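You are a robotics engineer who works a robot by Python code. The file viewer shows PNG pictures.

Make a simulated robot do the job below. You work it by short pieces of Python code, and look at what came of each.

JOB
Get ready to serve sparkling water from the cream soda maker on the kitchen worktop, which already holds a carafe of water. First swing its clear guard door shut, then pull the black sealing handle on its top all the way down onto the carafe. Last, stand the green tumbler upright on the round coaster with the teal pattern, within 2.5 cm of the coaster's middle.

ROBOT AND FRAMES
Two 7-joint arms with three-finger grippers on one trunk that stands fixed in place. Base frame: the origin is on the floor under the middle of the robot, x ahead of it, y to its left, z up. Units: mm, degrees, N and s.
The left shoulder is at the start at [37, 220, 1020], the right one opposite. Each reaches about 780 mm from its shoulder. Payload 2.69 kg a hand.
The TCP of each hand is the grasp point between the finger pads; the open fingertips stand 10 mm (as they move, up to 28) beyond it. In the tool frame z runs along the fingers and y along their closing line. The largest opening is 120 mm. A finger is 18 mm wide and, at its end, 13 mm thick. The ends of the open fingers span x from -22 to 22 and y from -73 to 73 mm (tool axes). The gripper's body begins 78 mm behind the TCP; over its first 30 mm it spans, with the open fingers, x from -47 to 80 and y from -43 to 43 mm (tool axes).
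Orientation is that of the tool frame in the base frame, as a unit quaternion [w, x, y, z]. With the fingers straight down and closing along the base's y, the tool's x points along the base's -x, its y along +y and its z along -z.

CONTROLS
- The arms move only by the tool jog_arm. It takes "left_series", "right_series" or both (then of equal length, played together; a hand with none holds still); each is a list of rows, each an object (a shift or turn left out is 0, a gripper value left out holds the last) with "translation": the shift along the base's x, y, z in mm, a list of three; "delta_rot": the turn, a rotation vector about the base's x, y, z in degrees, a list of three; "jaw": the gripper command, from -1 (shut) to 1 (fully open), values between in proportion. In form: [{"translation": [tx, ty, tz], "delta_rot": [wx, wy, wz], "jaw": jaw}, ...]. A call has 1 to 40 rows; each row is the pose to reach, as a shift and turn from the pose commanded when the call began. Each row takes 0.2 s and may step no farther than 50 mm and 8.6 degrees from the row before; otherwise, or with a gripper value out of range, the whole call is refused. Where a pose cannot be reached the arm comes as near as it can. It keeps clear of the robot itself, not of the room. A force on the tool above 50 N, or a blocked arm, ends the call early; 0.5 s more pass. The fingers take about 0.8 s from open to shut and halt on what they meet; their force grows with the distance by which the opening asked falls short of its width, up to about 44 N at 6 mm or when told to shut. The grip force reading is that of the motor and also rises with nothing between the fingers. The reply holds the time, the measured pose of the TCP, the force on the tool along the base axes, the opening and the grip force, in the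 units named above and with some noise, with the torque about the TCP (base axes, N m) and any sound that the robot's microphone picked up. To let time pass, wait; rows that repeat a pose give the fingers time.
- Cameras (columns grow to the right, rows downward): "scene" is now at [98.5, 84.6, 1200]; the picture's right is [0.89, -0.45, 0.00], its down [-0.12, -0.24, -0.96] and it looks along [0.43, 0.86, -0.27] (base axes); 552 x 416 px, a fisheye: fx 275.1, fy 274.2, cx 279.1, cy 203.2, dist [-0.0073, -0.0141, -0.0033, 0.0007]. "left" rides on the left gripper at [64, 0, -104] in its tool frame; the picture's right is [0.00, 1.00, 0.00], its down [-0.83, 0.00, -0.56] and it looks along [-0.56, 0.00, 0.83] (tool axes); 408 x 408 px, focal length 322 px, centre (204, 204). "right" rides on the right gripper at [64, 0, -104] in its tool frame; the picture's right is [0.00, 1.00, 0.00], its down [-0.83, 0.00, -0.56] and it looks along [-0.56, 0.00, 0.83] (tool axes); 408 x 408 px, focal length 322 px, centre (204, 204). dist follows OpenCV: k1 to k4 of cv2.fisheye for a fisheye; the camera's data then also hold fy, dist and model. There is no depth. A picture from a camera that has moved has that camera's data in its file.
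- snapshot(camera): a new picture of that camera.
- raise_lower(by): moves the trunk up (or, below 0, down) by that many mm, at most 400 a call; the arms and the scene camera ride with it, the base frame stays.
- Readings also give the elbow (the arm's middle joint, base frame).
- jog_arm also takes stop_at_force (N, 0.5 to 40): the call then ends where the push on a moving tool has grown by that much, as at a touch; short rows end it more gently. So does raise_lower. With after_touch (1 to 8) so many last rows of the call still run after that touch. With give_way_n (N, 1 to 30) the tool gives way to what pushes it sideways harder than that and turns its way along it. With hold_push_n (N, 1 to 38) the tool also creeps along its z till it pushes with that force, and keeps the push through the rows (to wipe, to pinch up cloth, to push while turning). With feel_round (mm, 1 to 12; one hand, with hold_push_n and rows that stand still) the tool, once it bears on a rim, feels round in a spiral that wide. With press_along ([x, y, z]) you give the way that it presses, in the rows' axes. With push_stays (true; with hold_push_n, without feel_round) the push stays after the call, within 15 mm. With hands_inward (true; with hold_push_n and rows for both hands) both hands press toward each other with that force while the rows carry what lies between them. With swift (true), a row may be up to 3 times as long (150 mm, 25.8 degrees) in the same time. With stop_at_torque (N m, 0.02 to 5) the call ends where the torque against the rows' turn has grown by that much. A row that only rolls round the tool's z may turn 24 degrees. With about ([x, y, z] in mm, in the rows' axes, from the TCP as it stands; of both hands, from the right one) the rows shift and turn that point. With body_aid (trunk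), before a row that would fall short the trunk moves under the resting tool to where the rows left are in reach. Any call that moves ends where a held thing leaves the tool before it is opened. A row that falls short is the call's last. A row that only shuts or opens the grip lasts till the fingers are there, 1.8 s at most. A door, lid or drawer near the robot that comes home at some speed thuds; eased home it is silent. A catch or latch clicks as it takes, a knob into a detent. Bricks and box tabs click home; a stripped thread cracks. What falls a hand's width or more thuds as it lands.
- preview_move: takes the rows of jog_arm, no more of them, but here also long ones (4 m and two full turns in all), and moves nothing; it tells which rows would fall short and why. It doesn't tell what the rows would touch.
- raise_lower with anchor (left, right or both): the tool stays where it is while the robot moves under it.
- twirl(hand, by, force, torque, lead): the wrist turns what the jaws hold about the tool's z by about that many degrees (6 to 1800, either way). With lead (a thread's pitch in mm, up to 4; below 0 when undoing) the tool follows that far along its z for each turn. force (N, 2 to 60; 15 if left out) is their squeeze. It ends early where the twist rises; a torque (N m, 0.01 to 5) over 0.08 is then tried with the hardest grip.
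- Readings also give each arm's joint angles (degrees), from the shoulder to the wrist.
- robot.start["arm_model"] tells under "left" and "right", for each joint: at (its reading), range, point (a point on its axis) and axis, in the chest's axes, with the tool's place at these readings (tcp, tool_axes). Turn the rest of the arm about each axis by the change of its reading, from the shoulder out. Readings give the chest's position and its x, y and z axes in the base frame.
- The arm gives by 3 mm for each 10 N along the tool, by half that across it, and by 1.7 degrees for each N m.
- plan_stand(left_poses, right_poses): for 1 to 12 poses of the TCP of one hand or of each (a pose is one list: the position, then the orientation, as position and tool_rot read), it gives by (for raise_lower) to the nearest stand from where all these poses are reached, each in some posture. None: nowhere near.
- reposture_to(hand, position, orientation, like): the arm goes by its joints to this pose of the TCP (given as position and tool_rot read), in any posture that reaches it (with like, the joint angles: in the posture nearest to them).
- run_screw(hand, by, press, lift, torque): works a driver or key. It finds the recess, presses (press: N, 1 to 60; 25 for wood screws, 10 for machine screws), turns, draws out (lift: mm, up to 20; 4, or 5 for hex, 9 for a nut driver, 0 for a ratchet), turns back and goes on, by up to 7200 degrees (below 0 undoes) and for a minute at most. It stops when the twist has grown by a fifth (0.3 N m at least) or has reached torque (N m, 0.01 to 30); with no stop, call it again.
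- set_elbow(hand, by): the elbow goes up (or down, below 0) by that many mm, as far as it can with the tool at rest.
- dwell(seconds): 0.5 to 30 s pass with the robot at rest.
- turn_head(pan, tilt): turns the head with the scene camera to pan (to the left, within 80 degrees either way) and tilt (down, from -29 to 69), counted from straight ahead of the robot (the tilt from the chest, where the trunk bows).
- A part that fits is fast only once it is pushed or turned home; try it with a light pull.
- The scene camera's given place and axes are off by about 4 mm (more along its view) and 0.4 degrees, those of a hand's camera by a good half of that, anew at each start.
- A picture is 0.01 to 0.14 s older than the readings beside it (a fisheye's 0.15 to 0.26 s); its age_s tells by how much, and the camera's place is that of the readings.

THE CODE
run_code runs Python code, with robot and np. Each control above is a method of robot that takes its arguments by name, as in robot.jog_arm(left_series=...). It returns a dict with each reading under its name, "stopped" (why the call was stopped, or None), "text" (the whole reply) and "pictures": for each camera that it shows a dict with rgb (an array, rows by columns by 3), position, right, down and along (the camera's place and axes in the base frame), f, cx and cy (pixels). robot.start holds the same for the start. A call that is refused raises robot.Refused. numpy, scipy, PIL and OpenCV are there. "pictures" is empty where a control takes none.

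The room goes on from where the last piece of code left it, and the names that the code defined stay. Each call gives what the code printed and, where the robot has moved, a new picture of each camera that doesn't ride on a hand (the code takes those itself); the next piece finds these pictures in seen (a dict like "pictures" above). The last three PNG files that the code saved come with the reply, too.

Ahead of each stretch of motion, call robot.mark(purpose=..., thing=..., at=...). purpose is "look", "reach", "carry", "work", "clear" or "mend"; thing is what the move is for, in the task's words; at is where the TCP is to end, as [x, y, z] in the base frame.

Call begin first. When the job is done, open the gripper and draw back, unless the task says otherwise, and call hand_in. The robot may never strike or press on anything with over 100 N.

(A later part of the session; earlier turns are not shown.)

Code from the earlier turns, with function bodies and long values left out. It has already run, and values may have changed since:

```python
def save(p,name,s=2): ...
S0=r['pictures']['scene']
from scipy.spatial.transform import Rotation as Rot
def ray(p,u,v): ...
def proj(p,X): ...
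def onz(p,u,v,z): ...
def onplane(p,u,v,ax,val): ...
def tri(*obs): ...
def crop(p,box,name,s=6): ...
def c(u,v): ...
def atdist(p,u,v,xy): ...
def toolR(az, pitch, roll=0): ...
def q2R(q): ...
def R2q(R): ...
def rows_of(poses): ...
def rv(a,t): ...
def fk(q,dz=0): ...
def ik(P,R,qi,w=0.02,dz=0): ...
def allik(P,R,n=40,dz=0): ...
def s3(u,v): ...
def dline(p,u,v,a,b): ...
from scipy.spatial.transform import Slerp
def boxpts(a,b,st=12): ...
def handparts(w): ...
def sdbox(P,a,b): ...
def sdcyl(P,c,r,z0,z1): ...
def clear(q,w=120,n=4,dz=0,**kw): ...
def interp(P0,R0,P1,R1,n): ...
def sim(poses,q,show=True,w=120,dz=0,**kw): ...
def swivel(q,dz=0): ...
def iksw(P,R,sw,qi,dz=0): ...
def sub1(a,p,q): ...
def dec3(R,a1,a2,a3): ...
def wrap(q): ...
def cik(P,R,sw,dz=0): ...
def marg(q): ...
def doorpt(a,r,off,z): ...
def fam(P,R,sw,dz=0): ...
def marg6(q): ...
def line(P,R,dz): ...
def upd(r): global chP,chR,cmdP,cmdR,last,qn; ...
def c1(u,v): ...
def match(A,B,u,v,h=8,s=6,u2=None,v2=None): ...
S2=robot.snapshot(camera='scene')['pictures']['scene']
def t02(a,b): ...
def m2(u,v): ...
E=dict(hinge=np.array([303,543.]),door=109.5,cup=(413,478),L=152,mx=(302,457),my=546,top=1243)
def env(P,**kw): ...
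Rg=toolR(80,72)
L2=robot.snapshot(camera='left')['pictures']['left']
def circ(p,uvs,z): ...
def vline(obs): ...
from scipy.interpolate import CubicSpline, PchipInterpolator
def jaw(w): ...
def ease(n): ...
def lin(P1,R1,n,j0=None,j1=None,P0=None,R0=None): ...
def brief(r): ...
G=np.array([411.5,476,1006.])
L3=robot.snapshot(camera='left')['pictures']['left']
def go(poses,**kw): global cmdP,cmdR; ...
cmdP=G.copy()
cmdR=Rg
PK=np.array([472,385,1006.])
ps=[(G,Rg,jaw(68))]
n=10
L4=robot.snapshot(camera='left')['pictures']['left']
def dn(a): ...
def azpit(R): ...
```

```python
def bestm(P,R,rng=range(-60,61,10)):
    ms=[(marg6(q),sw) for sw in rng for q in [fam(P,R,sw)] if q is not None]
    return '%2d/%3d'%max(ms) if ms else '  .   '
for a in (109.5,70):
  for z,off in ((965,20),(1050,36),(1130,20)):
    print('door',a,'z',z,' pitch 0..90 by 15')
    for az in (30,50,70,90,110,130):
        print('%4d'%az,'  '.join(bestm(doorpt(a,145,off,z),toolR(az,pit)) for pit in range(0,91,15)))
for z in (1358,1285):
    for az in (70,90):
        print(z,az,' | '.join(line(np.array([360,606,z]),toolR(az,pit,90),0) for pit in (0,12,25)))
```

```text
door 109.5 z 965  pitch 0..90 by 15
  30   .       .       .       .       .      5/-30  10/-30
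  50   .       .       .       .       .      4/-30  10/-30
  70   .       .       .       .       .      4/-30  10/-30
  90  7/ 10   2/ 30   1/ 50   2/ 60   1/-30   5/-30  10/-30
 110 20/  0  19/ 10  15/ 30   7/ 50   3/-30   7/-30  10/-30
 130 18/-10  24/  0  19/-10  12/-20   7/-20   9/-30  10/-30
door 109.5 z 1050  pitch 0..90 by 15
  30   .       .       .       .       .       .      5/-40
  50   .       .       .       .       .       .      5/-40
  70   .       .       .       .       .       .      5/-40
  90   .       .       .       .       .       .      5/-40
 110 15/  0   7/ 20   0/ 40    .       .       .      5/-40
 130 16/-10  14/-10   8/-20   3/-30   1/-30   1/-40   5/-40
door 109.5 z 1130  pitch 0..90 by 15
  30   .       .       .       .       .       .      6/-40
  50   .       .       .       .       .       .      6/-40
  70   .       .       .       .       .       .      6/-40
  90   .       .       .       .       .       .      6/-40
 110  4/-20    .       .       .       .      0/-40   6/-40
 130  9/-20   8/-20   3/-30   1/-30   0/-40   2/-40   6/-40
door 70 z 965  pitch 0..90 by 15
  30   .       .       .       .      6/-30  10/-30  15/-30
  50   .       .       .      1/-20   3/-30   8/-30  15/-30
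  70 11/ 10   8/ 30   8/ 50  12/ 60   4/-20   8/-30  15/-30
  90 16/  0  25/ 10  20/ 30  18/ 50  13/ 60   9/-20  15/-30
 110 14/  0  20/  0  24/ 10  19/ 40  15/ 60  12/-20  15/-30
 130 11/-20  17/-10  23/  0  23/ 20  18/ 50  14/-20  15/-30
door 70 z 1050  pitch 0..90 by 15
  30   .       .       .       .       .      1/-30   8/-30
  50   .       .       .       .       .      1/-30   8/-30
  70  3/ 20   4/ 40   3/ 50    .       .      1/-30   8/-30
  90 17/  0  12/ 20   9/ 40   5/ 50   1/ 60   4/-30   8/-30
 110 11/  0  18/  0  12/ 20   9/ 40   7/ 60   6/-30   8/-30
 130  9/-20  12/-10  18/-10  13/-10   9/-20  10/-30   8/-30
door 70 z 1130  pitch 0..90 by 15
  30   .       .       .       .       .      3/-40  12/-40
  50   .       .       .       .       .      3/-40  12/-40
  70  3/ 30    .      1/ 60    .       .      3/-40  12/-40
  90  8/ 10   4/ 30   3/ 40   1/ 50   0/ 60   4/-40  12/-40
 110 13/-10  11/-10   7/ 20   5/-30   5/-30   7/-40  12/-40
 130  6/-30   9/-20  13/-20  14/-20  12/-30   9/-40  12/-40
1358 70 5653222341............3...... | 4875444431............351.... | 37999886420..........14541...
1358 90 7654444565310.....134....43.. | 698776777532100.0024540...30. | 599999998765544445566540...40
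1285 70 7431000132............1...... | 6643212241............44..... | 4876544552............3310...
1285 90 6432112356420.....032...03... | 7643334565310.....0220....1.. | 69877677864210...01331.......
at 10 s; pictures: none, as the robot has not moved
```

```python
from scipy.spatial.transform import RotationSpline
E['cup']=np.array([470.5,385.])
def pushpose(a,rr,R,ztip=1122,gap=0):
    n=dn(a); F=handparts(0)['fing']@R.as_matrix().T
    Pz=ztip-F[:,2].min(); F=F[F[:,2]+Pz<1162]
    off=3+gap-(F@n).min()
    return doorpt(a,rr,off,Pz)
def doorR(a): return toolR(np.interp(a,[0,60,109.5],[92,110,85]),np.interp(a,[0,30,60,85,109.5],[50,57,72,86,90]))
R1=doorR(109.5); D1=pushpose(109.5,105,R1,gap=12); print(D1)
def spline(keys,ts,n):
    Ps=PchipInterpolator(ts,np.array([k[0] for k in keys],float)); R0=keys[0][1]
    Rs=PchipInterpolator(ts,np.array([(k[1]*R0.inv()).as_rotvec() for k in keys]))
    return [(Ps(t),Rot.from_rotvec(Rs(t))*R0,float(np.interp(t,ts,[k[2] for k in keys]))) for t in np.linspace(ts[0],ts[-1],n+1)[1:]]
cmdP=np.array([471.,385,1005.5]); cmdR=Rg
P0=cmdP.copy(); zg=Rg.apply([0,0,1])
keys=[(P0,Rg,jaw(100)),(P0+[-2,-4,70],Rg,jaw(100)),(np.array([420,398,1155]),toolR(82,78),jaw(40)),(np.array([320,428,1212]),toolR(85,88),-1),(D1*[1,1,0]+[6,-2,1205],R1,-1),(D1,R1,-1)]
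ps=[(P0,Rg,jaw(100))]+spline(keys,[0,3,6,10,13,17],17)
print(robot.preview_move(left_series=rows_of(ps))['text'])
q=qn.copy()
for p in ps: q,e=sim([p],q,w=(p[2]+1)*60)
print()
push=[]
for a in np.linspace(109.5,0,12):
    R=doorR(a); p=(pushpose(a,np.interp(a,[0,109.5],[115,105]),R),R,None); push.append(p); q,e=sim([p],q,w=0,door=a)
print(robot.preview_move(left_series=rows_of(ps+push))['text'])
```

```text
[ 238.8  451.  1150. ]
every row is in reach
[ 471.   385.  1005.5] [149.  14.   1.  71. -31. -67.  83.] 0.0 [ 198.  293. 1279.] [(12, 'fing', 'cup'), (13, 'knuck', 'cup'), (47, 'body', 'cup')]
[ 470.8  382.2 1027.8] [151.  14.   1.  69. -31. -71.  82.] 0.0 [ 194.  290. 1284.] [(11, 'fing', 'cup'), (28, 'knuck', 'cup'), (64, 'knuck', 'wall')]
[ 470.1  381.1 1051.2] [152.  14.   2.  66. -30. -75.  80.] 0.0 [ 191.  288. 1288.] [(13, 'fing', 'cup'), (48, 'knuck', 'cup'), (65, 'knuck', 'wall')]
[ 469.   381.  1075.5] [152.  13.   2.  62. -30. -79.  78.] 0.0 [ 188.  287. 1290.] [(29, 'fing', 'cup'), (66, 'knuck', 'wall'), (69, 'fing', 'wall')]
[ 460.1  384.  1103. ] [154.  14.   2.  58. -29. -84.  76.] 0.0 [ 182.  289. 1295.] [(50, 'fing', 'cup'), (84, 'knuck', 'wall'), (88, 'fing', 'wall')]
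[ 441.1  390.7 1131.5] [157.  15.   2.  56. -28. -89.  74.] 0.0 [ 169.  297. 1303.] [(79, 'fing', 'cup'), (113, 'knuck', 'wall'), (115, 'body', 'wall')]
[ 420.  398. 1155.] [160.  17.   2.  54. -28. -94.  72.] 0.0 [ 155.  305. 1309.] [(101, 'fing', 'cup'), (113, 'body', 'mach'), (115, 'knuck', 'door')]
[ 398.1  404.9 1174.5] [163.  19.   1.  54. -27. -98.  71.] 0.0 [ 141.  314. 1315.] [(100, 'fing', 'door'), (101, 'knuck', 'door'), (104, 'body', 'mach')]
[ 372.7  412.6 1192.9] [ 167.   21.    0.   53.  -26. -102.   70.] 0.0 [ 124.  324. 1319.] [(78, 'fing', 'door'), (90, 'knuck', 'door'), (97, 'body', 'mach')]
[ 346.   420.5 1206.6] [ 170.   17.  -13.   54.  -16. -103.   63.] 0.2 [ 111.  311. 1330.] [(58, 'fing', 'door'), (81, 'knuck', 'door'), (91, 'body', 'mach')]
[ 320.  428. 1212.] [ 170.    8.  -35.   57.    2. -103.   50.] 0.1 [ 110.  277. 1341.] [(40, 'fing', 'door'), (74, 'knuck', 'door'), (87, 'body', 'mach')]
[ 290.   436.4 1211. ] [ 170.    2.  -49.   64.   11. -102.   39.] 0.1 [ 106.  254. 1346.] [(22, 'fing', 'door'), (67, 'knuck', 'door'), (80, 'body', 'mach')]
[ 260.1  444.7 1208.5] [ 170.   -1.  -59.   70.   16. -101.   31.] 0.0 [ 103.  239. 1348.] [(18, 'fing', 'door'), (64, 'knuck', 'door'), (73, 'body', 'mach')]
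[ 244.8  449.  1205. ] [ 170.   -3.  -63.   73.   17. -101.   27.] 0.0 [ 102.  233. 1349.] [(16, 'fing', 'door'), (61, 'knuck', 'door'), (68, 'body', 'mach')]
[ 242.2  449.8 1198. ] [170.  -3. -63.  75.  17. -99.  26.] 0.0 [ 101.  230. 1349.] [(12, 'fing', 'door'), (54, 'knuck', 'door'), (64, 'body', 'mach')]
[ 240.3  450.5 1185.7] [170.  -4. -63.  79.  17. -96.  25.] 0.0 [ 101.  226. 1349.] [(10, 'fing', 'door'), (42, 'knuck', 'door'), (58, 'body', 'mach')]
[ 239.2  450.9 1169.3] [170.  -5. -63.  83.  18. -93.  24.] 0.0 [ 102.  222. 1349.] [(12, 'fing', 'door'), (26, 'knuck', 'door'), (55, 'body', 'mach')]
[ 238.8  451.  1150. ] [170.  -5. -63.  88.  18. -89.  23.] 0.0 [ 103.  218. 1349.] [(8, 'knuck', 'door'), (12, 'fing', 'door'), (36, 'fing', 'dhandle')]

[ 250.1  447.  1150. ] [169.  -6. -62.  86.  19. -89.  25.] 0.0 [ 109.  218. 1347.] [(0, 'fing', 'door'), (6, 'knuck', 'door'), (36, 'fing', 'dhandle')]
[ 267.4  438.4 1150.6] [166.  -8. -62.  85.  22. -89.  31.] 0.0 [ 121.  207. 1341.] [(0, 'fing', 'door'), (6, 'knuck', 'door'), (36, 'fing', 'dhandle')]
[ 286.1  433.1 1151.2] [163.  -9. -62.  83.  24. -90.  37.] 0.0 [ 135.  200. 1334.] [(0, 'fing', 'door'), (7, 'knuck', 'door'), (36, 'fing', 'dhandle')]
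[ 305.6  431.1 1152.5] [159. -11. -63.  80.  25. -90.  44.] 0.0 [ 151.  192. 1325.] [(0, 'fing', 'door'), (7, 'knuck', 'door'), (36, 'fing', 'dhandle')]
[ 323.5  432.1 1154.1] [155. -13. -64.  76.  25. -89.  51.] 0.0 [ 168.  182. 1312.] [(0, 'fing', 'door'), (8, 'knuck', 'door'), (36, 'fing', 'dhandle')]
[ 340.9  435.9 1155.5] [150. -13. -66.  71.  24. -90.  57.] 0.0 [ 187.  179. 1298.] [(0, 'fing', 'door'), (7, 'knuck', 'door'), (36, 'fing', 'dhandle')]
[ 356.1  441.1 1156.4] [148. -14. -66.  69.  23. -88.  57.] 0.0 [ 195.  175. 1289.] [(0, 'fing', 'door'), (11, 'knuck', 'door'), (36, 'fing', 'dhandle')]
[ 370.9  448.7 1157.1] [145. -15. -66.  67.  21. -85.  56.] 0.0 [ 203.  172. 1281.] [(0, 'fing', 'door'), (17, 'knuck', 'door'), (36, 'fing', 'dhandle')]
[ 385.   459.2 1157.5] [143. -15. -66.  66.  19. -82.  55.] 0.0 [ 211.  170. 1273.] [(0, 'fing', 'door'), (22, 'knuck', 'door'), (37, 'fing', 'dhandle')]
[ 397.1  470.3 1157.6] [142. -14. -66.  64.  19. -79.  53.] 0.0 [ 215.  175. 1270.] [(0, 'fing', 'door'), (28, 'knuck', 'door'), (37, 'fing', 'dhandle')]
[ 408.1  484.5 1157.6] [141. -13. -66.  63.  18. -76.  51.] 0.0 [ 219.  181. 1266.] [(0, 'fing', 'door'), (27, 'fing', 'mach'), (35, 'knuck', 'door')]
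[ 417.   502.2 1157.6] [140. -11. -66.  62.  18. -72.  49.] 0.0 [ 222.  189. 1264.] [(0, 'fing', 'door'), (9, 'fing', 'mach'), (37, 'fing', 'dhandle')]
every row is in reach
at 10 s; pictures: scene
```

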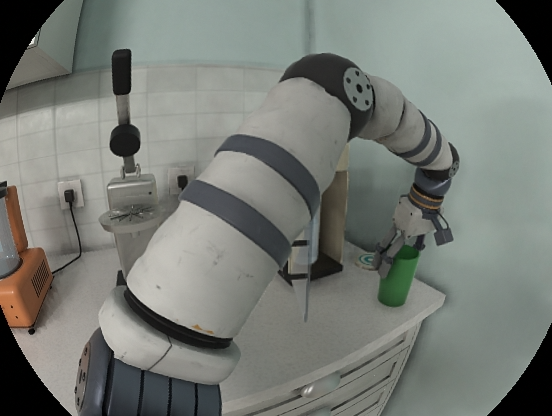

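```python
D1=pushpose(109.5,105,R1,gap=15)
keys=[(P0,Rg,jaw(102)),(P0+[-2,-4,70],Rg,jaw(102)),(np.array([420,398,1158]),toolR(82,78),jaw(40)),(np.array([320,428,1216]),toolR(85,88),-1),(D1*[1,1,0]+[4,-1,1208],R1,-1),(D1,R1,-1)]
ps=[(P0,Rg,jaw(102))]+spline(keys,[0,3,6,10,14,17],17)
robot.mark(purpose='clear',thing='green tumbler',at=ps[3][0].tolist())
r=go(ps[:4]); assert r['stopped'] is None
L5=robot.snapshot(camera='left')['pictures']['left']; save(L5,'l5.png',2)
robot.mark(purpose='reach',thing='clear guard door',at=D1.tolist())
r=go(ps[4:])
L6=robot.snapshot(camera='left')['pictures']['left']; save(L6,'l6.png',2)
save(robot.snapshot(camera='scene')['pictures']['scene'],'s.png',2)
```

```text
{'stopped': None, 'clock': 11.9, 'position': [472.0, 380.6, 1076.1], 'tool_rot': [0.122, -0.633, 0.758, 0.103], 'wrist_force': [0.1, -0.6, -0.1], 'torque': [-0.01, -0.01, 0.05], 'grip_width': 101.7, 'gripper_force': 0.0, 'joint angles': [151.7, 12.7, 1.2, 60.6, -29.0, -78.9, 77.3], 'elbow': [190.7, 284.4, 1290.7], "left joints allow a turn about the tool's z of": [260.0, -130.0]} swivel 12
{'stopped': None, 'clock': 15.2, 'position': [236.0, 453.4, 1151.1], 'tool_rot': [0.004, -0.674, 0.739, 0.003], 'wrist_force': [-0.6, -0.2, 0.1], 'torque': [-0.01, 0.02, -0.02], 'grip_width': 0.0, 'gripper_force': 35.8, 'joint angles': [161.8, -8.7, -73.4, 88.1, 26.6, -91.6, 14.1], 'elbow': [133.6, 202.1, 1336.6], "left joints allow a turn about the tool's z of": [190.0, -180.0]} swivel -37
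at 15 s; pictures: scene, l5.png, l6.png, s.png
```

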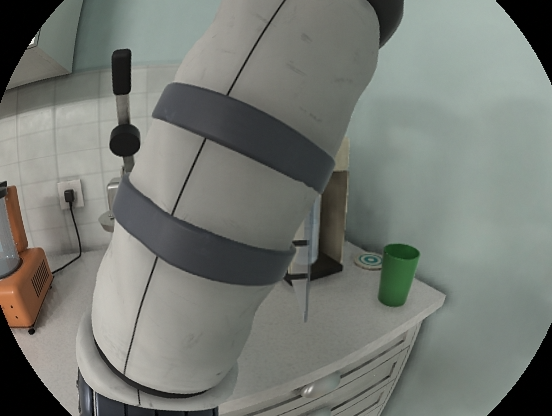

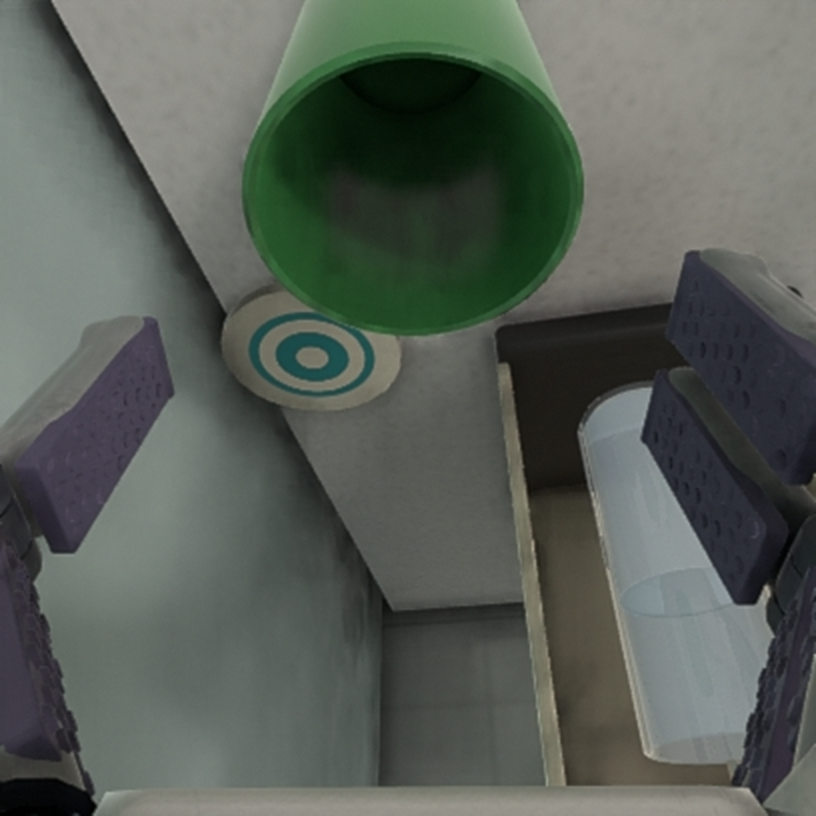

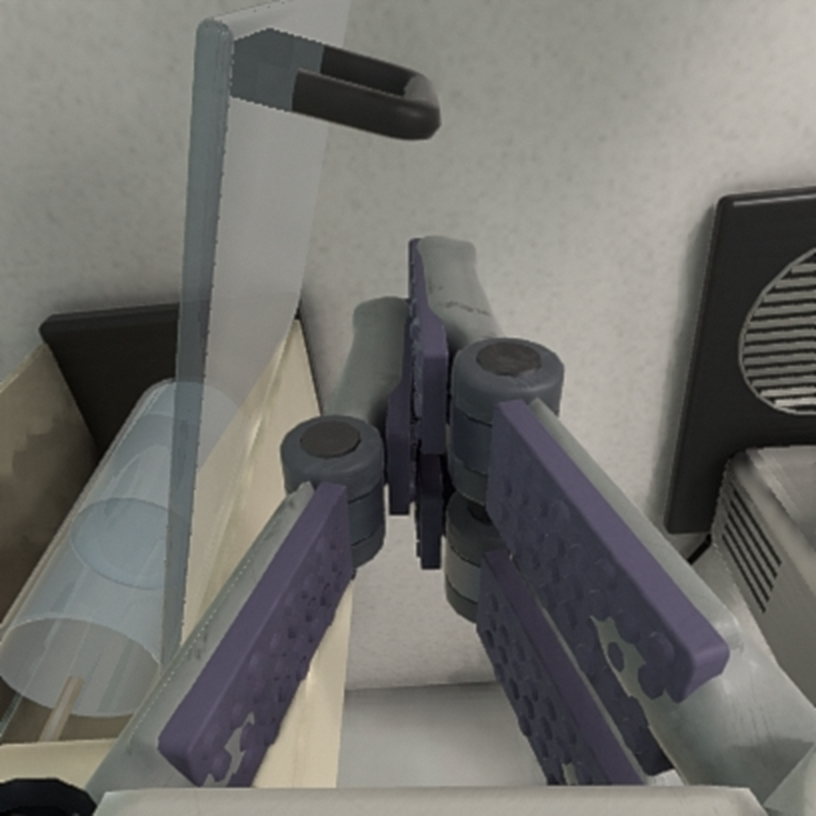

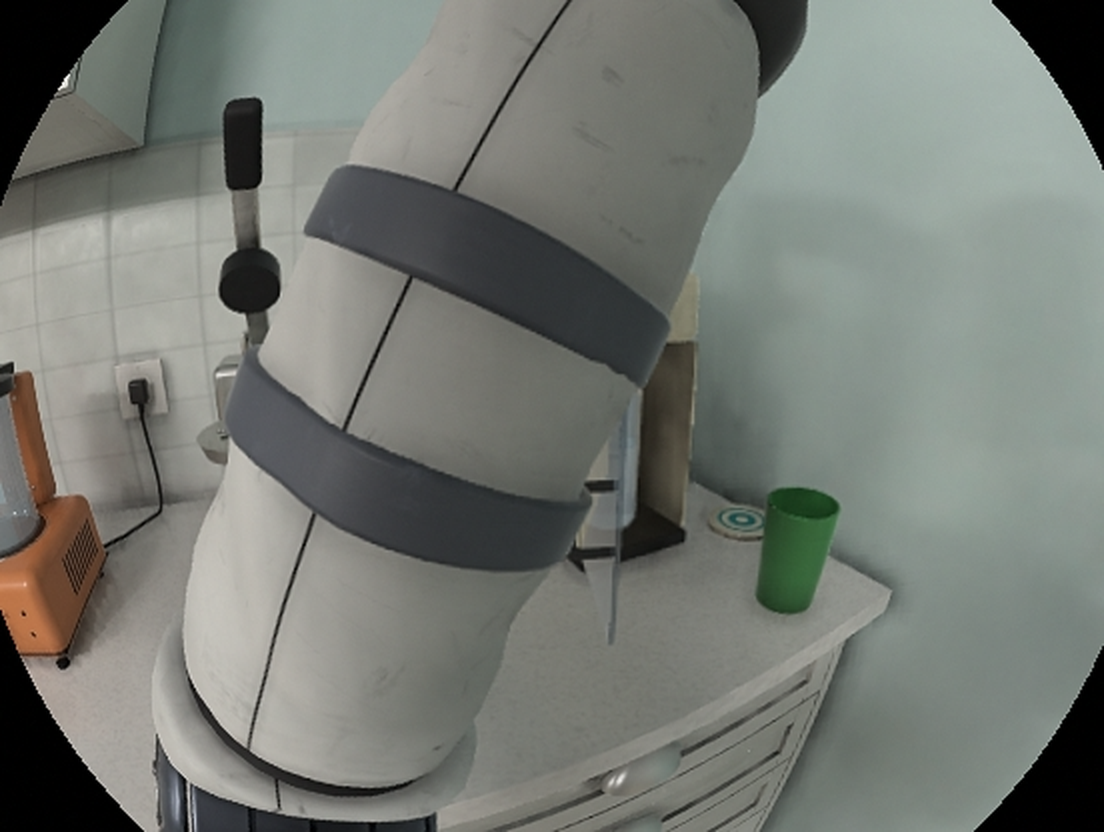

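```python
def s2(u,v): return (u/2-.5,v/2-.5)
print('edge top',tri((L6,*s2(214,22)),(S0,*c(350,540)),(S2,*m2(472,742))))
print('hinge top',onz(L6,*s2(171,676),1160),tri((L6,*s2(171,676)),(S2,*c1(366,640))))
print('handle',tri((L6,*s2(420,120)),(S0,*c(203,868)),(S2,*m2(343,978))))
print('base FR',tri((L6,*s2(48,316)),(L5,*s2(497,327))),'side R bottom',tri((L6,*s2(47,346)),(L5,*s2(504,365))))
print('coaster',tri((L2,*s3(210,400)),(L3,*s2(58,347)),(L5,*s2(312,357))))
rim5=[s2(*x) for x in ((243,187),(584,187),(413,335),(413,42),(290,290),(540,287))]
print(circ(L5,rim5,1026))
print('neighbour',onz(L6,*s2(718,197),915),onz(L6,*s2(666,530),915))
```

```text
edge top (array([ 252.8,  394.7, 1159.6]), [1.3, 1.0, 0.3])
hinge top [ 302.1  529.3 1160. ] (array([ 299. ,  528.7, 1161.4]), [2.5, 2.5])
handle (array([ 227.9,  423.1, 1081.4]), [1.8, 0.3, 1.7])
base FR (array([452.4, 533.9, 917.3]), [1.2, 1.2]) side R bottom (array([450.8, 545.7, 932.9]), [0.7, 0.7])
coaster (array([551.4, 533.1, 921.2]), [0.9, 0.7, 0.4])
(array([469.4, 382.6]), np.float64(39.5), 0.17)
neighbour [ 79.2 504.6 915. ] [ 76.3 746.8 915. ]
at 15 s; pictures: none, as the robot has not moved
```

```python
E['hinge']=np.array([301,532.]); E['L']=149; E['my']=538; ZT=914
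def dp(a): 
    R=doorR(max(a,0)); return (pushpose(a,np.interp(a,[0,109.5],[113,99]),R,ztip=np.interp(a,[0,50,80],[1110,1116,1122])),R,None)
angs=[113,108,101,93,85,77,69,61,53,45,37,30,23,17,12,9]
push=[dp(a) for a in angs]
print(robot.preview_move(left_series=rows_of(push+[dp(-5)]))['text'])
robot.mark(purpose='work',thing='clear guard door',at=dp(0)[0].tolist())
r=go(push)
L7=robot.snapshot(camera='left')['pictures']['left']; save(L7,'l7.png',2)
```

```text
every row is in reach
{'stopped': None, 'clock': 18.9, 'position': [405.1, 479.5, 1148.2], 'tool_rot': [-0.221, 0.694, -0.64, -0.244], 'wrist_force': [0.2, -0.3, -0.3], 'torque': [0.02, 0.0, 0.0], 'grip_width': 0.0, 'gripper_force': 35.4, 'joint angles': [134.4, -16.8, -77.1, 66.3, 29.1, -75.9, 45.6], 'elbow': [232.8, 162.4, 1242.3], "left joints allow a turn about the tool's z of": [260.0, -140.0]} swivel -69
at 19 s; pictures: scene, l7.png
```

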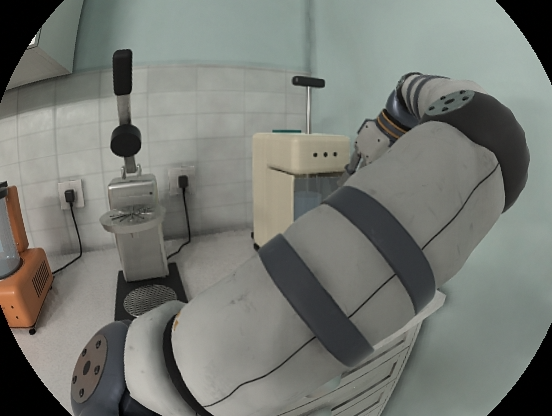

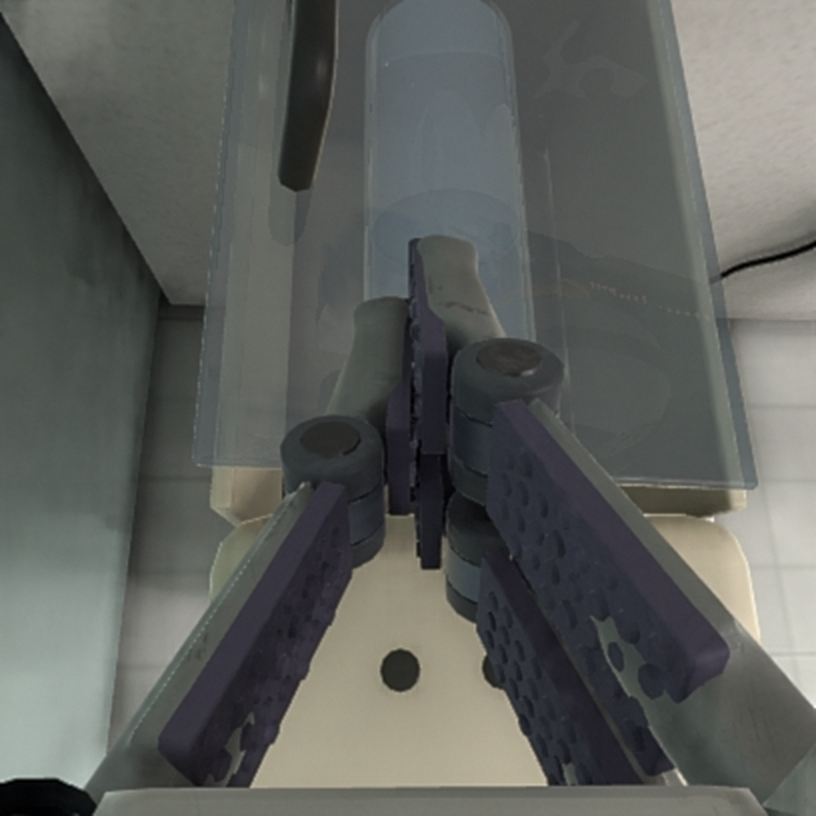

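```python
print(L7['position'],onplane(L7,*s2(193,465),0,454),onplane(L7,*s2(757,489),0,300), onz(L7,*s2(193,465),1160),onz(L7,*s2(757,489),1160))
Rd=doorR(0); Pa=cmdP.copy()
ps=[(Pa+[0.12*d,d,-min(d,10)*0.4],Rd,None) for d in np.arange(4,37,4)]
r=go(ps,stop_at_force=6); print(r['text'][:400])
L8=robot.snapshot(camera='left')['pictures']['left']; save(L8,'l8.png',2)
```

```text
[ 415.2  367.1 1189.7] [ 454.   520.9 1155.3] [ 300.   542.4 1156.2] [ 448.7  499.9 1160. ] [ 313.2  522.2 1160. ]
{'stopped': "stopped in row 8 (left hand): the force on the tool changed by as much as was asked; the commanded pose now lies on the row's line, as far along as the tool got", 'clock': 20.9, 'position': [408.9, 498.5, 1144.9], 'tool_rot': [-0.239, 0.673, -0.653, -0.251], 'wrist_force': [-0.4, -0.7, -0.6], 'torque': [-0.02, 0.0, 0.0], 'grip_width': 0.0, 'gripper_force': 35.6, 'joint angles': [134.4, -15.7, -76.3, 68.2, 28.9, -70.3, 42.4], 'elbow': [235.2, 168.8, 1244.4], "left joints allow a turn about the tool's z of": [260.0, -140.0]} swivel -67
heard thud
stopped in row 8 (left hand) the force on the tool changed by as much as was asked; the commanded pose now lies on the row's line, as far along as the tool got
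clock: 20.9
left_position: [408.9, 498.5, 1144.9]
left_tool_rot: [-0.239, 0.673, -0.653, -0.251]
left_wrist_force: [-0.4, -0.7, -0.6]
left_torque: [-0.02, 0.0, 0.0]
left_grip_width: 0.0
left_gripper_force: 35.6
left_joint angles: [134.4, -15.7, -76.3, 68.2, 28.9, -70.3, 42.4]
left_elbow: [235.2, 168.8, 1244.4]
right_position: [345.1, -220.8, 1187.5]
right_tool_rot: [0.0, -0.001, 1.0, 0.001]
right_
at 21 s; pictures: scene, l8.png
```

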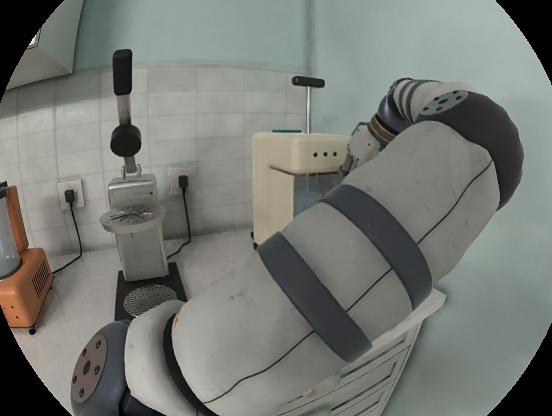

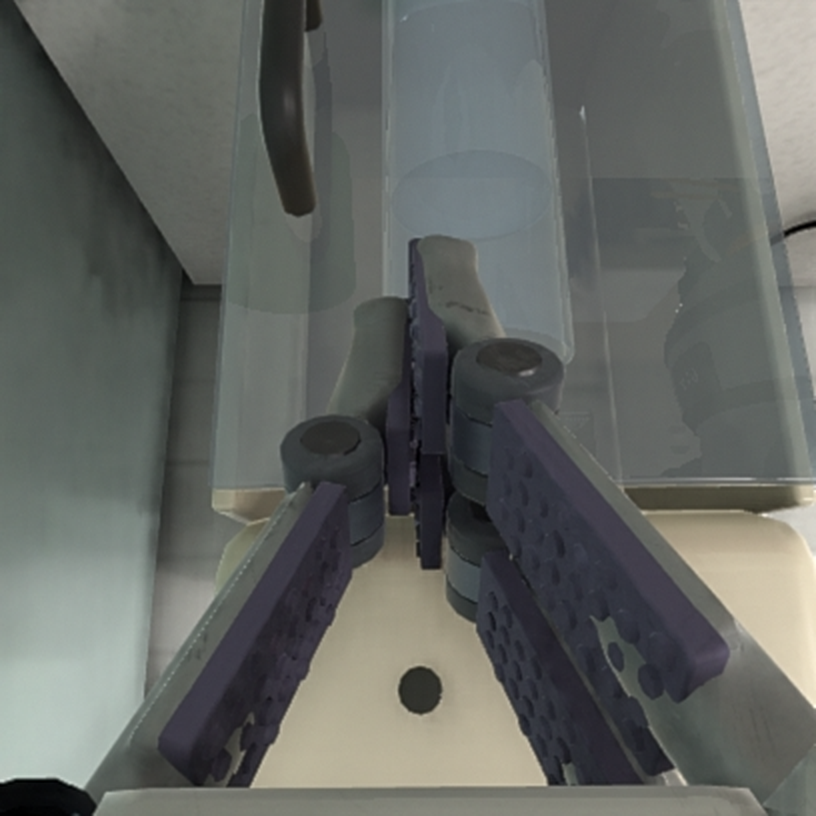

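```python
S3=seen['scene']
for uv in ((324.4,152.7),(307.4,80.8),(68.9,195.9),(121,60)): print(uv,match(S2,S3,*uv))
print(S3['position'])
print('led3',tri((L7,*s2(400,670)),(L8,*s2(420,690)),(S0,*c(562,337)),(S2,*m2(579,522))))
print('door corner',tri((L8,*s2(212,488)),(S2,*c1(638,606))), onplane(L8,*s2(212,488),0,455))
for n,uv in dict(rodbase=(436,414),barbot=(437,180),bartop=(437,132)).items(): print(n,atdist(S2,*c1(*uv),(378,612)))
print([onplane(S2,*c1(*uv),1,612) for uv in ((368,148),(511,163))])
E['door']=0; E['hinge']=np.array([301,541.]); E['my']=543; E['L']=154
Rh=toolR(90,15,90); zh=Rh.apply([0,0,1]); print(Rh.as_matrix())
BAR=np.array([399,612,1359.]); H=BAR-6*zh; preH=H-70*zh
P0=cmdP.copy(); R0=cmdR
keys=[(P0,R0,-1),(P0+[0,-32,30],toolR(91,47,8),jaw(10)),(np.array([403,470,1290]),toolR(90,28,58),jaw(50)),(preH,Rh,jaw(60))]
ps=spline(keys,[0,3,10,16],16)
print(robot.preview_move(left_series=rows_of(ps+[(H,Rh),(H-[0,0,85],Rh)]))['text'])
q=qn.copy()
for p in ps: q,e=sim([p],q,w=(p[2]+1)*60)
sim([(H,Rh),(H-[0,0,40],Rh),(H-[0,0,70],Rh),(H-[0,0,85],Rh)],q,w=22)
```

```text
(324.4, 152.7) [325.4 153.2]
(307.4, 80.8) [308.4  81.7]
(68.9, 195.9) [ 69.6 195.9]
(121, 60) [122.2  60.7]
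[  43.2   84.4 1257.4]
led3 (array([ 404.3,  545.3, 1203.8]), [1.2, 1.0, 0.5, 0.4])
door corner (array([ 462.2,  566.1, 1156.1]), [3.1, 3.1]) [ 455.   540.4 1156.9]
rodbase [ 378.2  611.9 1245.5]
barbot [ 378.2  611.9 1352.9]
bartop [ 378.2  611.8 1375.5]
[array([ 343. ,  612. , 1364.4]), array([ 418.7,  612. , 1365.3])]
[[-1.  -0.   0. ]
 [ 0.   0.3  1. ]
 [-0.   1.  -0.3]]
every row is in reach
[ 408.9  484.  1153.6] [135. -18. -76.  69.  28. -71.  41.] 0.0 [ 229.  155. 1248.] [(19, 'fing', 'door'), (24, 'fing', 'mach'), (38, 'fing', 'dhandle')]
[ 408.9  471.7 1163.6] [136. -20. -76.  69.  27. -72.  39.] 0.0 [ 224.  146. 1250.] [(31, 'fing', 'door'), (36, 'fing', 'mach'), (52, 'fing', 'dhandle')]
[ 408.9  466.5 1174.9] [137. -21. -76.  68.  26. -73.  36.] 0.0 [ 221.  143. 1252.] [(36, 'fing', 'door'), (40, 'fing', 'mach'), (64, 'fing', 'dhandle')]
[ 408.7  466.6 1188.2] [138. -20. -76.  67.  24. -73.  32.] 0.0 [ 219.  144. 1256.] [(39, 'fing', 'mach'), (42, 'fing', 'door'), (70, 'knuck', 'mach')]
[ 408.   466.8 1203.7] [139. -21. -76.  65.  22. -74.  26.] 0.0 [ 217.  144. 1258.] [(37, 'fing', 'mach'), (53, 'fing', 'door'), (69, 'knuck', 'mach')]
[ 407.1  467.2 1220.6] [140. -21. -75.  64.  19. -73.  19.] 0.0 [ 214.  143. 1261.] [(35, 'fing', 'mach'), (64, 'fing', 'door'), (70, 'knuck', 'mach')]
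[ 406.   467.7 1238.3] [140. -21. -75.  63.  16. -73.  12.] 0.0 [ 211.  141. 1264.] [(33, 'fing', 'mach'), (75, 'fing', 'door'), (77, 'knuck', 'mach')]
[ 404.9  468.3 1256.2] [141. -21. -74.  62.  12. -72.   4.] 0.0 [ 207.  139. 1267.] [(43, 'fing', 'mach'), (84, 'fing', 'door'), (89, 'knuck', 'mach')]
[ 403.9  469.1 1273.7] [142. -21. -74.  61.  10. -71.  -3.] 0.0 [ 204.  139. 1270.] [(53, 'fing', 'mach'), (94, 'fing', 'door'), (99, 'knuck', 'mach')]
[ 403.  470. 1290.] [143. -21. -74.  59.   7. -71.  -9.] 0.0 [ 202.  140. 1273.] [(61, 'fing', 'mach'), (104, 'fing', 'door'), (107, 'knuck', 'mach')]
[ 402.3  473.5 1305.4] [143. -20. -74.  57.   5. -71. -15.] 0.0 [ 202.  145. 1275.] [(63, 'fing', 'mach'), (109, 'knuck', 'mach'), (113, 'fing', 'door')]
[ 401.6  481.3 1320.6] [144. -19. -74.  54.   3. -70. -20.] 0.0 [ 201.  153. 1278.] [(62, 'fing', 'mach'), (107, 'knuck', 'mach'), (121, 'fing', 'door')]
[ 400.9  492.7 1335.5] [144. -17. -73.  52.   0. -70. -26.] 0.0 [ 202.  163. 1281.] [(61, 'fing', 'mach'), (103, 'knuck', 'mach'), (131, 'fing', 'door')]
[ 400.2  506.6 1350.1] [145. -14. -74.  48.  -2. -69. -31.] 0.0 [ 202.  177. 1284.] [(64, 'fing', 'mach'), (99, 'knuck', 'mach'), (139, 'upper', 'top')]
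[ 399.6  522.2 1364.5] [145. -11. -74.  44.  -4. -69. -36.] 0.0 [ 203.  193. 1285.] [(74, 'fing', 'mach'), (98, 'knuck', 'mach'), (139, 'upper', 'top')]
[ 399.   538.6 1378.7] [144.  -7. -74.  39.  -5. -69. -41.] 0.0 [ 205.  212. 1285.] [(88, 'fing', 'mach'), (101, 'knuck', 'mach'), (139, 'upper', 'top')]
[ 399.   606.2 1360.6] [142.   3. -74.  34.  -6. -64. -42.] 0.0 [ 211.  261. 1276.] [(87, 'fing', 'mach'), (93, 'knuck', 'mach'), (99, 'body', 'mach')]
[ 399.   606.2 1320.6] [141.  -5. -74.  52.  -5. -53. -38.] 0.1 [ 217.  223. 1274.] [(47, 'fing', 'mach'), (53, 'knuck', 'mach'), (61, 'body', 'mach')]
[ 399.   606.2 1290.6] [139.  -8. -74.  61.  -5. -48. -35.] 0.0 [ 222.  205. 1267.] [(17, 'fing', 'mach'), (23, 'knuck', 'mach'), (35, 'body', 'mach')]
[ 399.   606.2 1275.6] [138. -10. -74.  64.  -5. -45. -34.] 0.0 [ 225.  198. 1262.] [(2, 'fing', 'mach'), (8, 'knuck', 'mach'), (26, 'body', 'mach')]
at 21 s; pictures: scene
```

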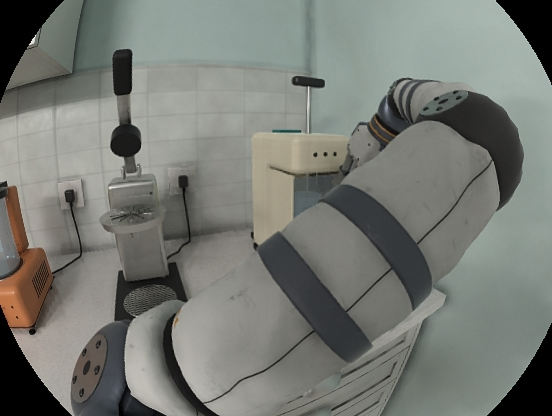

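```python
Rh=toolR(90,12,90); zh=Rh.apply([0,0,1])
BAR=np.array([399,612,1363.]); H=BAR-8*zh; preH=H-65*zh
keys=[(P0,R0,-1),(P0+[0,-28,30],toolR(91,47,8),jaw(10)),(np.array([403,476,1290]),toolR(90,27,58),jaw(50)),(preH,Rh,jaw(60))]
ps=spline(keys,[0,3,10,16],16)
print(robot.preview_move(left_series=rows_of(ps+[(H,Rh),(H-[0,0,85],Rh)]))['text'])
robot.mark(purpose='reach',thing='black sealing handle',at=H.tolist())
r=go(ps)
L9=robot.snapshot(camera='left')['pictures']['left']; save(L9,'l9.png',2)
S4=robot.snapshot(camera='scene')['pictures']['scene']; crop(S4,(220,30,440,260),'c.png',5)
```

```text
every row is in reach
Traceback (most recent call last):
  File "code32", line 8, in <module>
    r=go(ps)
  File "code23", line 4, in go
    r=robot.jog_arm(left_series=rows_of(poses),**kw); upd(r); brief(r)
Refused: row 7 steps farther than a row can; nothing moved
at 21 s; pictures: scene
```

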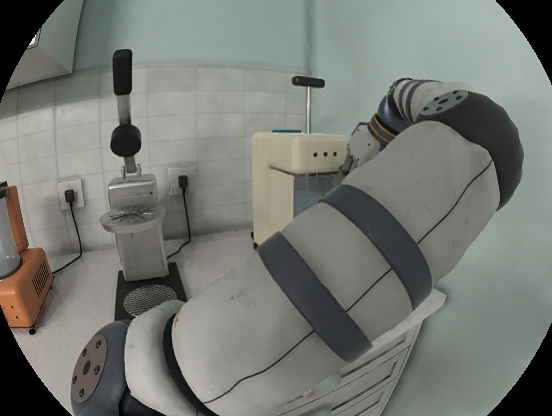

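```python
def steps(ps):
    a=[(cmdP,cmdR)]+list(ps); return max(np.linalg.norm(np.array(y[0])-x[0]) for x,y in zip(a,a[1:])),max(np.degrees((y[1]*x[1].inv()).magnitude()) for x,y in zip(a,a[1:]))
keys[1]=(P0+[0,-28,30],toolR(91,45,13),jaw(10))
ps=spline(keys,[0,3,10,16],16); print(steps(ps))
r=go(ps)
L9=robot.snapshot(camera='left')['pictures']['left']; save(L9,'l9.png',2)
S4=robot.snapshot(camera='scene')['pictures']['scene']; crop(S4,(220,30,440,260),'c.png',5)
```

```text
(np.float64(20.728768034321366), np.float64(7.625630905792766))
{'stopped': None, 'clock': 25.4, 'position': [401.2, 542.4, 1379.1], 'tool_rot': [0.0, -0.003, 0.777, 0.63], 'wrist_force': [0.3, 0.0, 0.3], 'torque': [-0.03, 0.0, 0.0], 'grip_width': 60.4, 'gripper_force': 0.0, 'joint angles': [145.8, -7.7, -67.9, 42.9, -14.8, -65.1, -36.5], 'elbow': [201.5, 206.7, 1290.0], "left joints allow a turn about the tool's z of": [140.0, -230.0]} swivel -58
at 25 s; pictures: scene, l9.png, c.png
```

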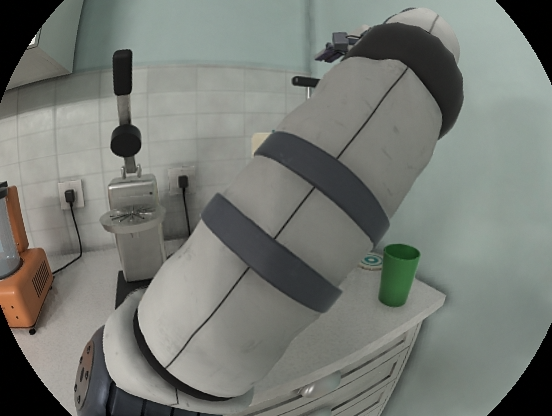

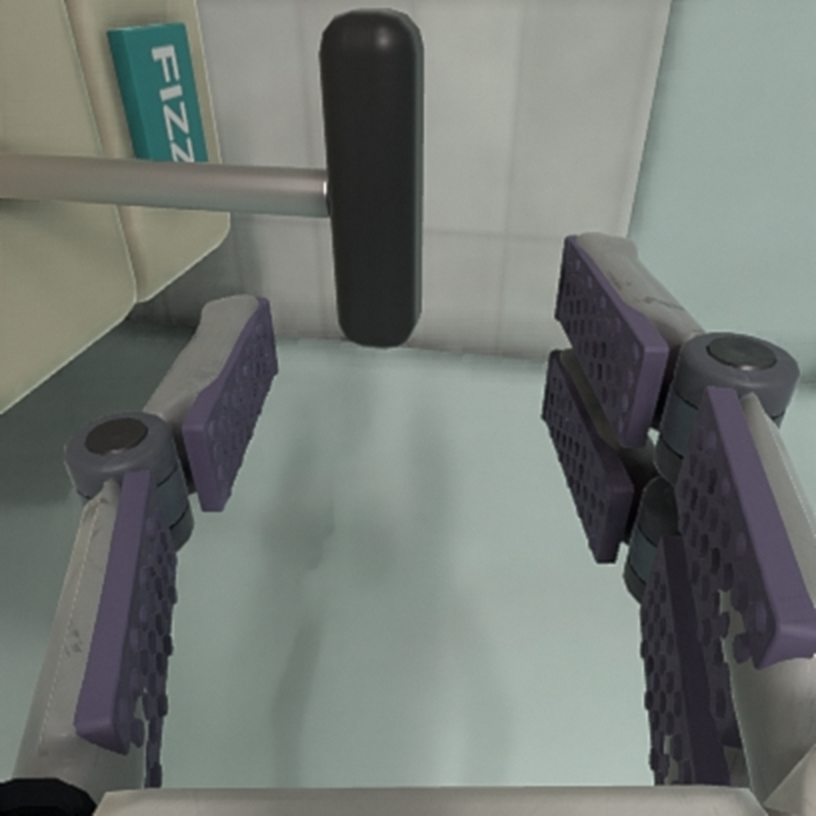

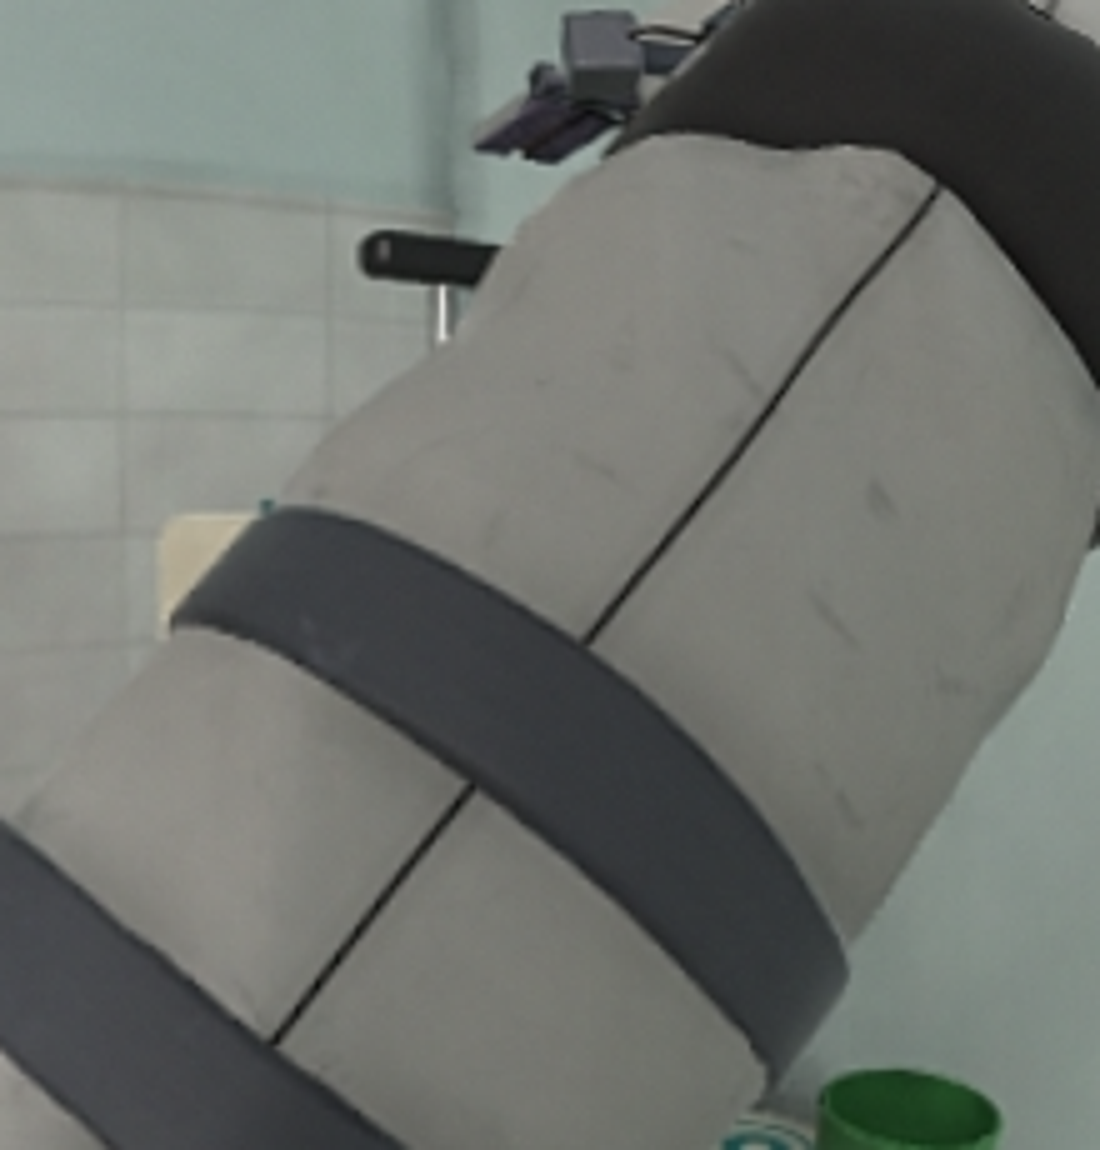

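```python
print(L9['position'],L9['age_s'])
print('rod',vline([(L9,*s2(325,193)),(L2,*s3(866,1120))]),vline([(L9,*s2(325,193)),(S2,*c1(436,300))]),vline([(L9,*s2(5,176)),(L2,*s3(866,1120))]),vline([(L6,*s2(66,705)),(L2,*s3(866,1120))]))
for y in (600,606,612):
    print(y,[onplane(L9,*s2(*uv),1,y) for uv in ((376,195),(371,30),(379,335),(328,195),(423,195),(320,169),(320,217),(5,176))])
for y in (-30,30): print(proj(L9,np.array(last['left_position'])+q2R(last['left_tool_rot']).apply([9 if y<0 else 22,y,24]))*2+1)
```

```text
[ 337.2  442.  1400.9] 0.024
rod [379.3 590.9] [391.3 633.4] [379.3 589.5] [378.6 603.4]
600 [array([ 381.6,  600. , 1358.7]), array([ 346.1,  600. , 1358.7]), array([ 420.6,  600. , 1358.4]), array([ 382.3,  600. , 1346.2]), array([ 380.9,  600. , 1370.7]), array([ 376. ,  600. , 1344.6]), array([ 388. ,  600. , 1343.6]), array([ 382.3,  600. , 1252. ])]
606 [array([ 383.3,  606. , 1357.1]), array([ 346.4,  606. , 1357.1]), array([ 423.7,  606. , 1356.8]), array([ 384. ,  606. , 1344.1]), array([ 382.6,  606. , 1369.5]), array([ 377.5,  606. , 1342.4]), array([ 390. ,  606. , 1341.4]), array([ 384.1,  606. , 1246.3])]
612 [array([ 385. ,  612. , 1355.5]), array([ 346.8,  612. , 1355.5]), array([ 426.9,  612. , 1355.2]), array([ 385.7,  612. , 1342. ]), array([ 384.3,  612. , 1368.4]), array([ 379. ,  612. , 1340.3]), array([ 391.9,  612. , 1339.2]), array([ 385.8,  612. , 1240.6])]
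[265.4 294.2]
[557.4 232.3]
at 25 s; pictures: none, as the robot has not moved
```

```python
BAR=np.array([401.5,602,1357.]); H=BAR-5*zh
ps=lin(H,Rh,5,jaw(60),jaw(44))+[(H,Rh,jaw(15))]
r=go(ps)
L10=robot.snapshot(camera='left')['pictures']['left']; save(L10,'l10.png',2)
```

```text
{'stopped': None, 'clock': 27.6, 'position': [403.3, 600.9, 1358.0], 'tool_rot': [-0.002, -0.003, 0.776, 0.631], 'wrist_force': [-2.0, -0.3, 0.0], 'torque': [0.24, 0.09, -0.01], 'grip_width': 25.6, 'gripper_force': 40.0, 'joint angles': [143.7, -1.1, -68.4, 41.8, -15.8, -59.2, -35.3], 'elbow': [208.6, 241.6, 1280.4], "left joints allow a turn about the tool's z of": [150.0, -230.0]} swivel -54
at 28 s; pictures: scene, l10.png
```

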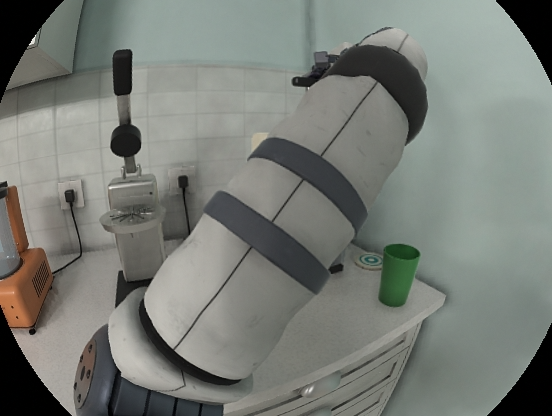

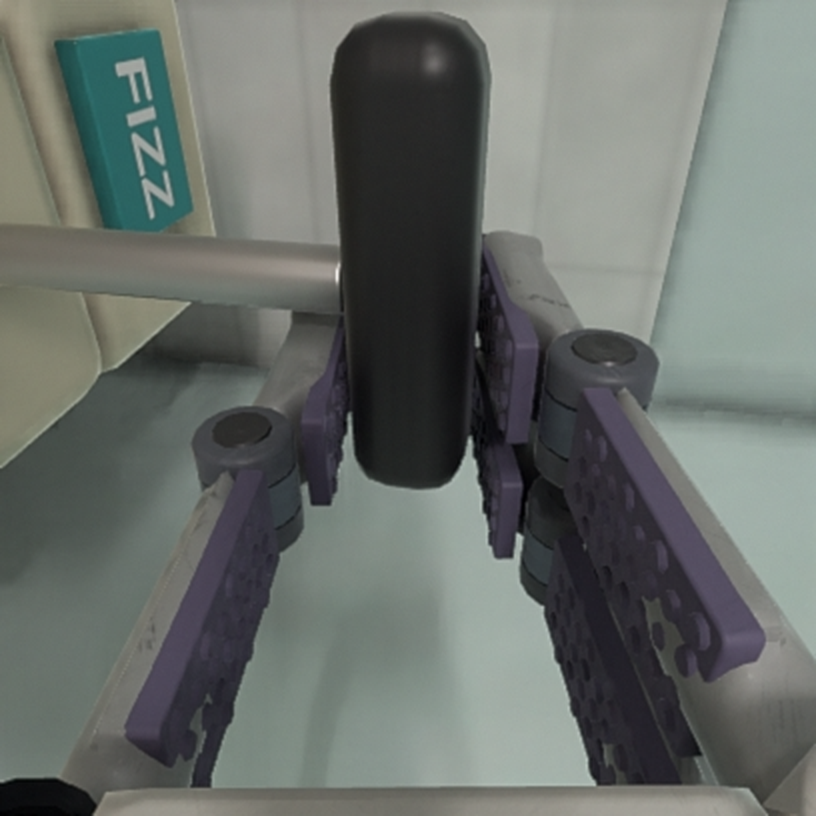

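```python
Hs=cmdP.copy(); print(Hs)
robot.mark(purpose='work',thing='black sealing handle',at=(Hs-[0,0,70]).tolist())
r=go([(Hs+[1*min(1,d/10),2*min(1,d/10),-d],Rh,None) for d in np.arange(5,81,5)],stop_at_force=22)
L11=robot.snapshot(camera='left')['pictures']['left']; save(L11,'l11.png',2)
```

```text
[ 401.5  597.1 1358. ]
{'stopped': None, 'clock': 31.2, 'position': [401.6, 598.8, 1281.0], 'tool_rot': [0.001, 0.0, 0.771, 0.636], 'wrist_force': [-1.7, -0.6, 2.7], 'torque': [0.76, 0.04, -0.01], 'grip_width': 25.1, 'gripper_force': 38.8, 'joint angles': [138.3, -11.1, -71.6, 66.6, -13.6, -42.8, -26.2], 'elbow': [222.7, 188.8, 1262.0], "left joints allow a turn about the tool's z of": [170.0, -240.0]} swivel -60
at 31 s; pictures: scene, l11.png
```

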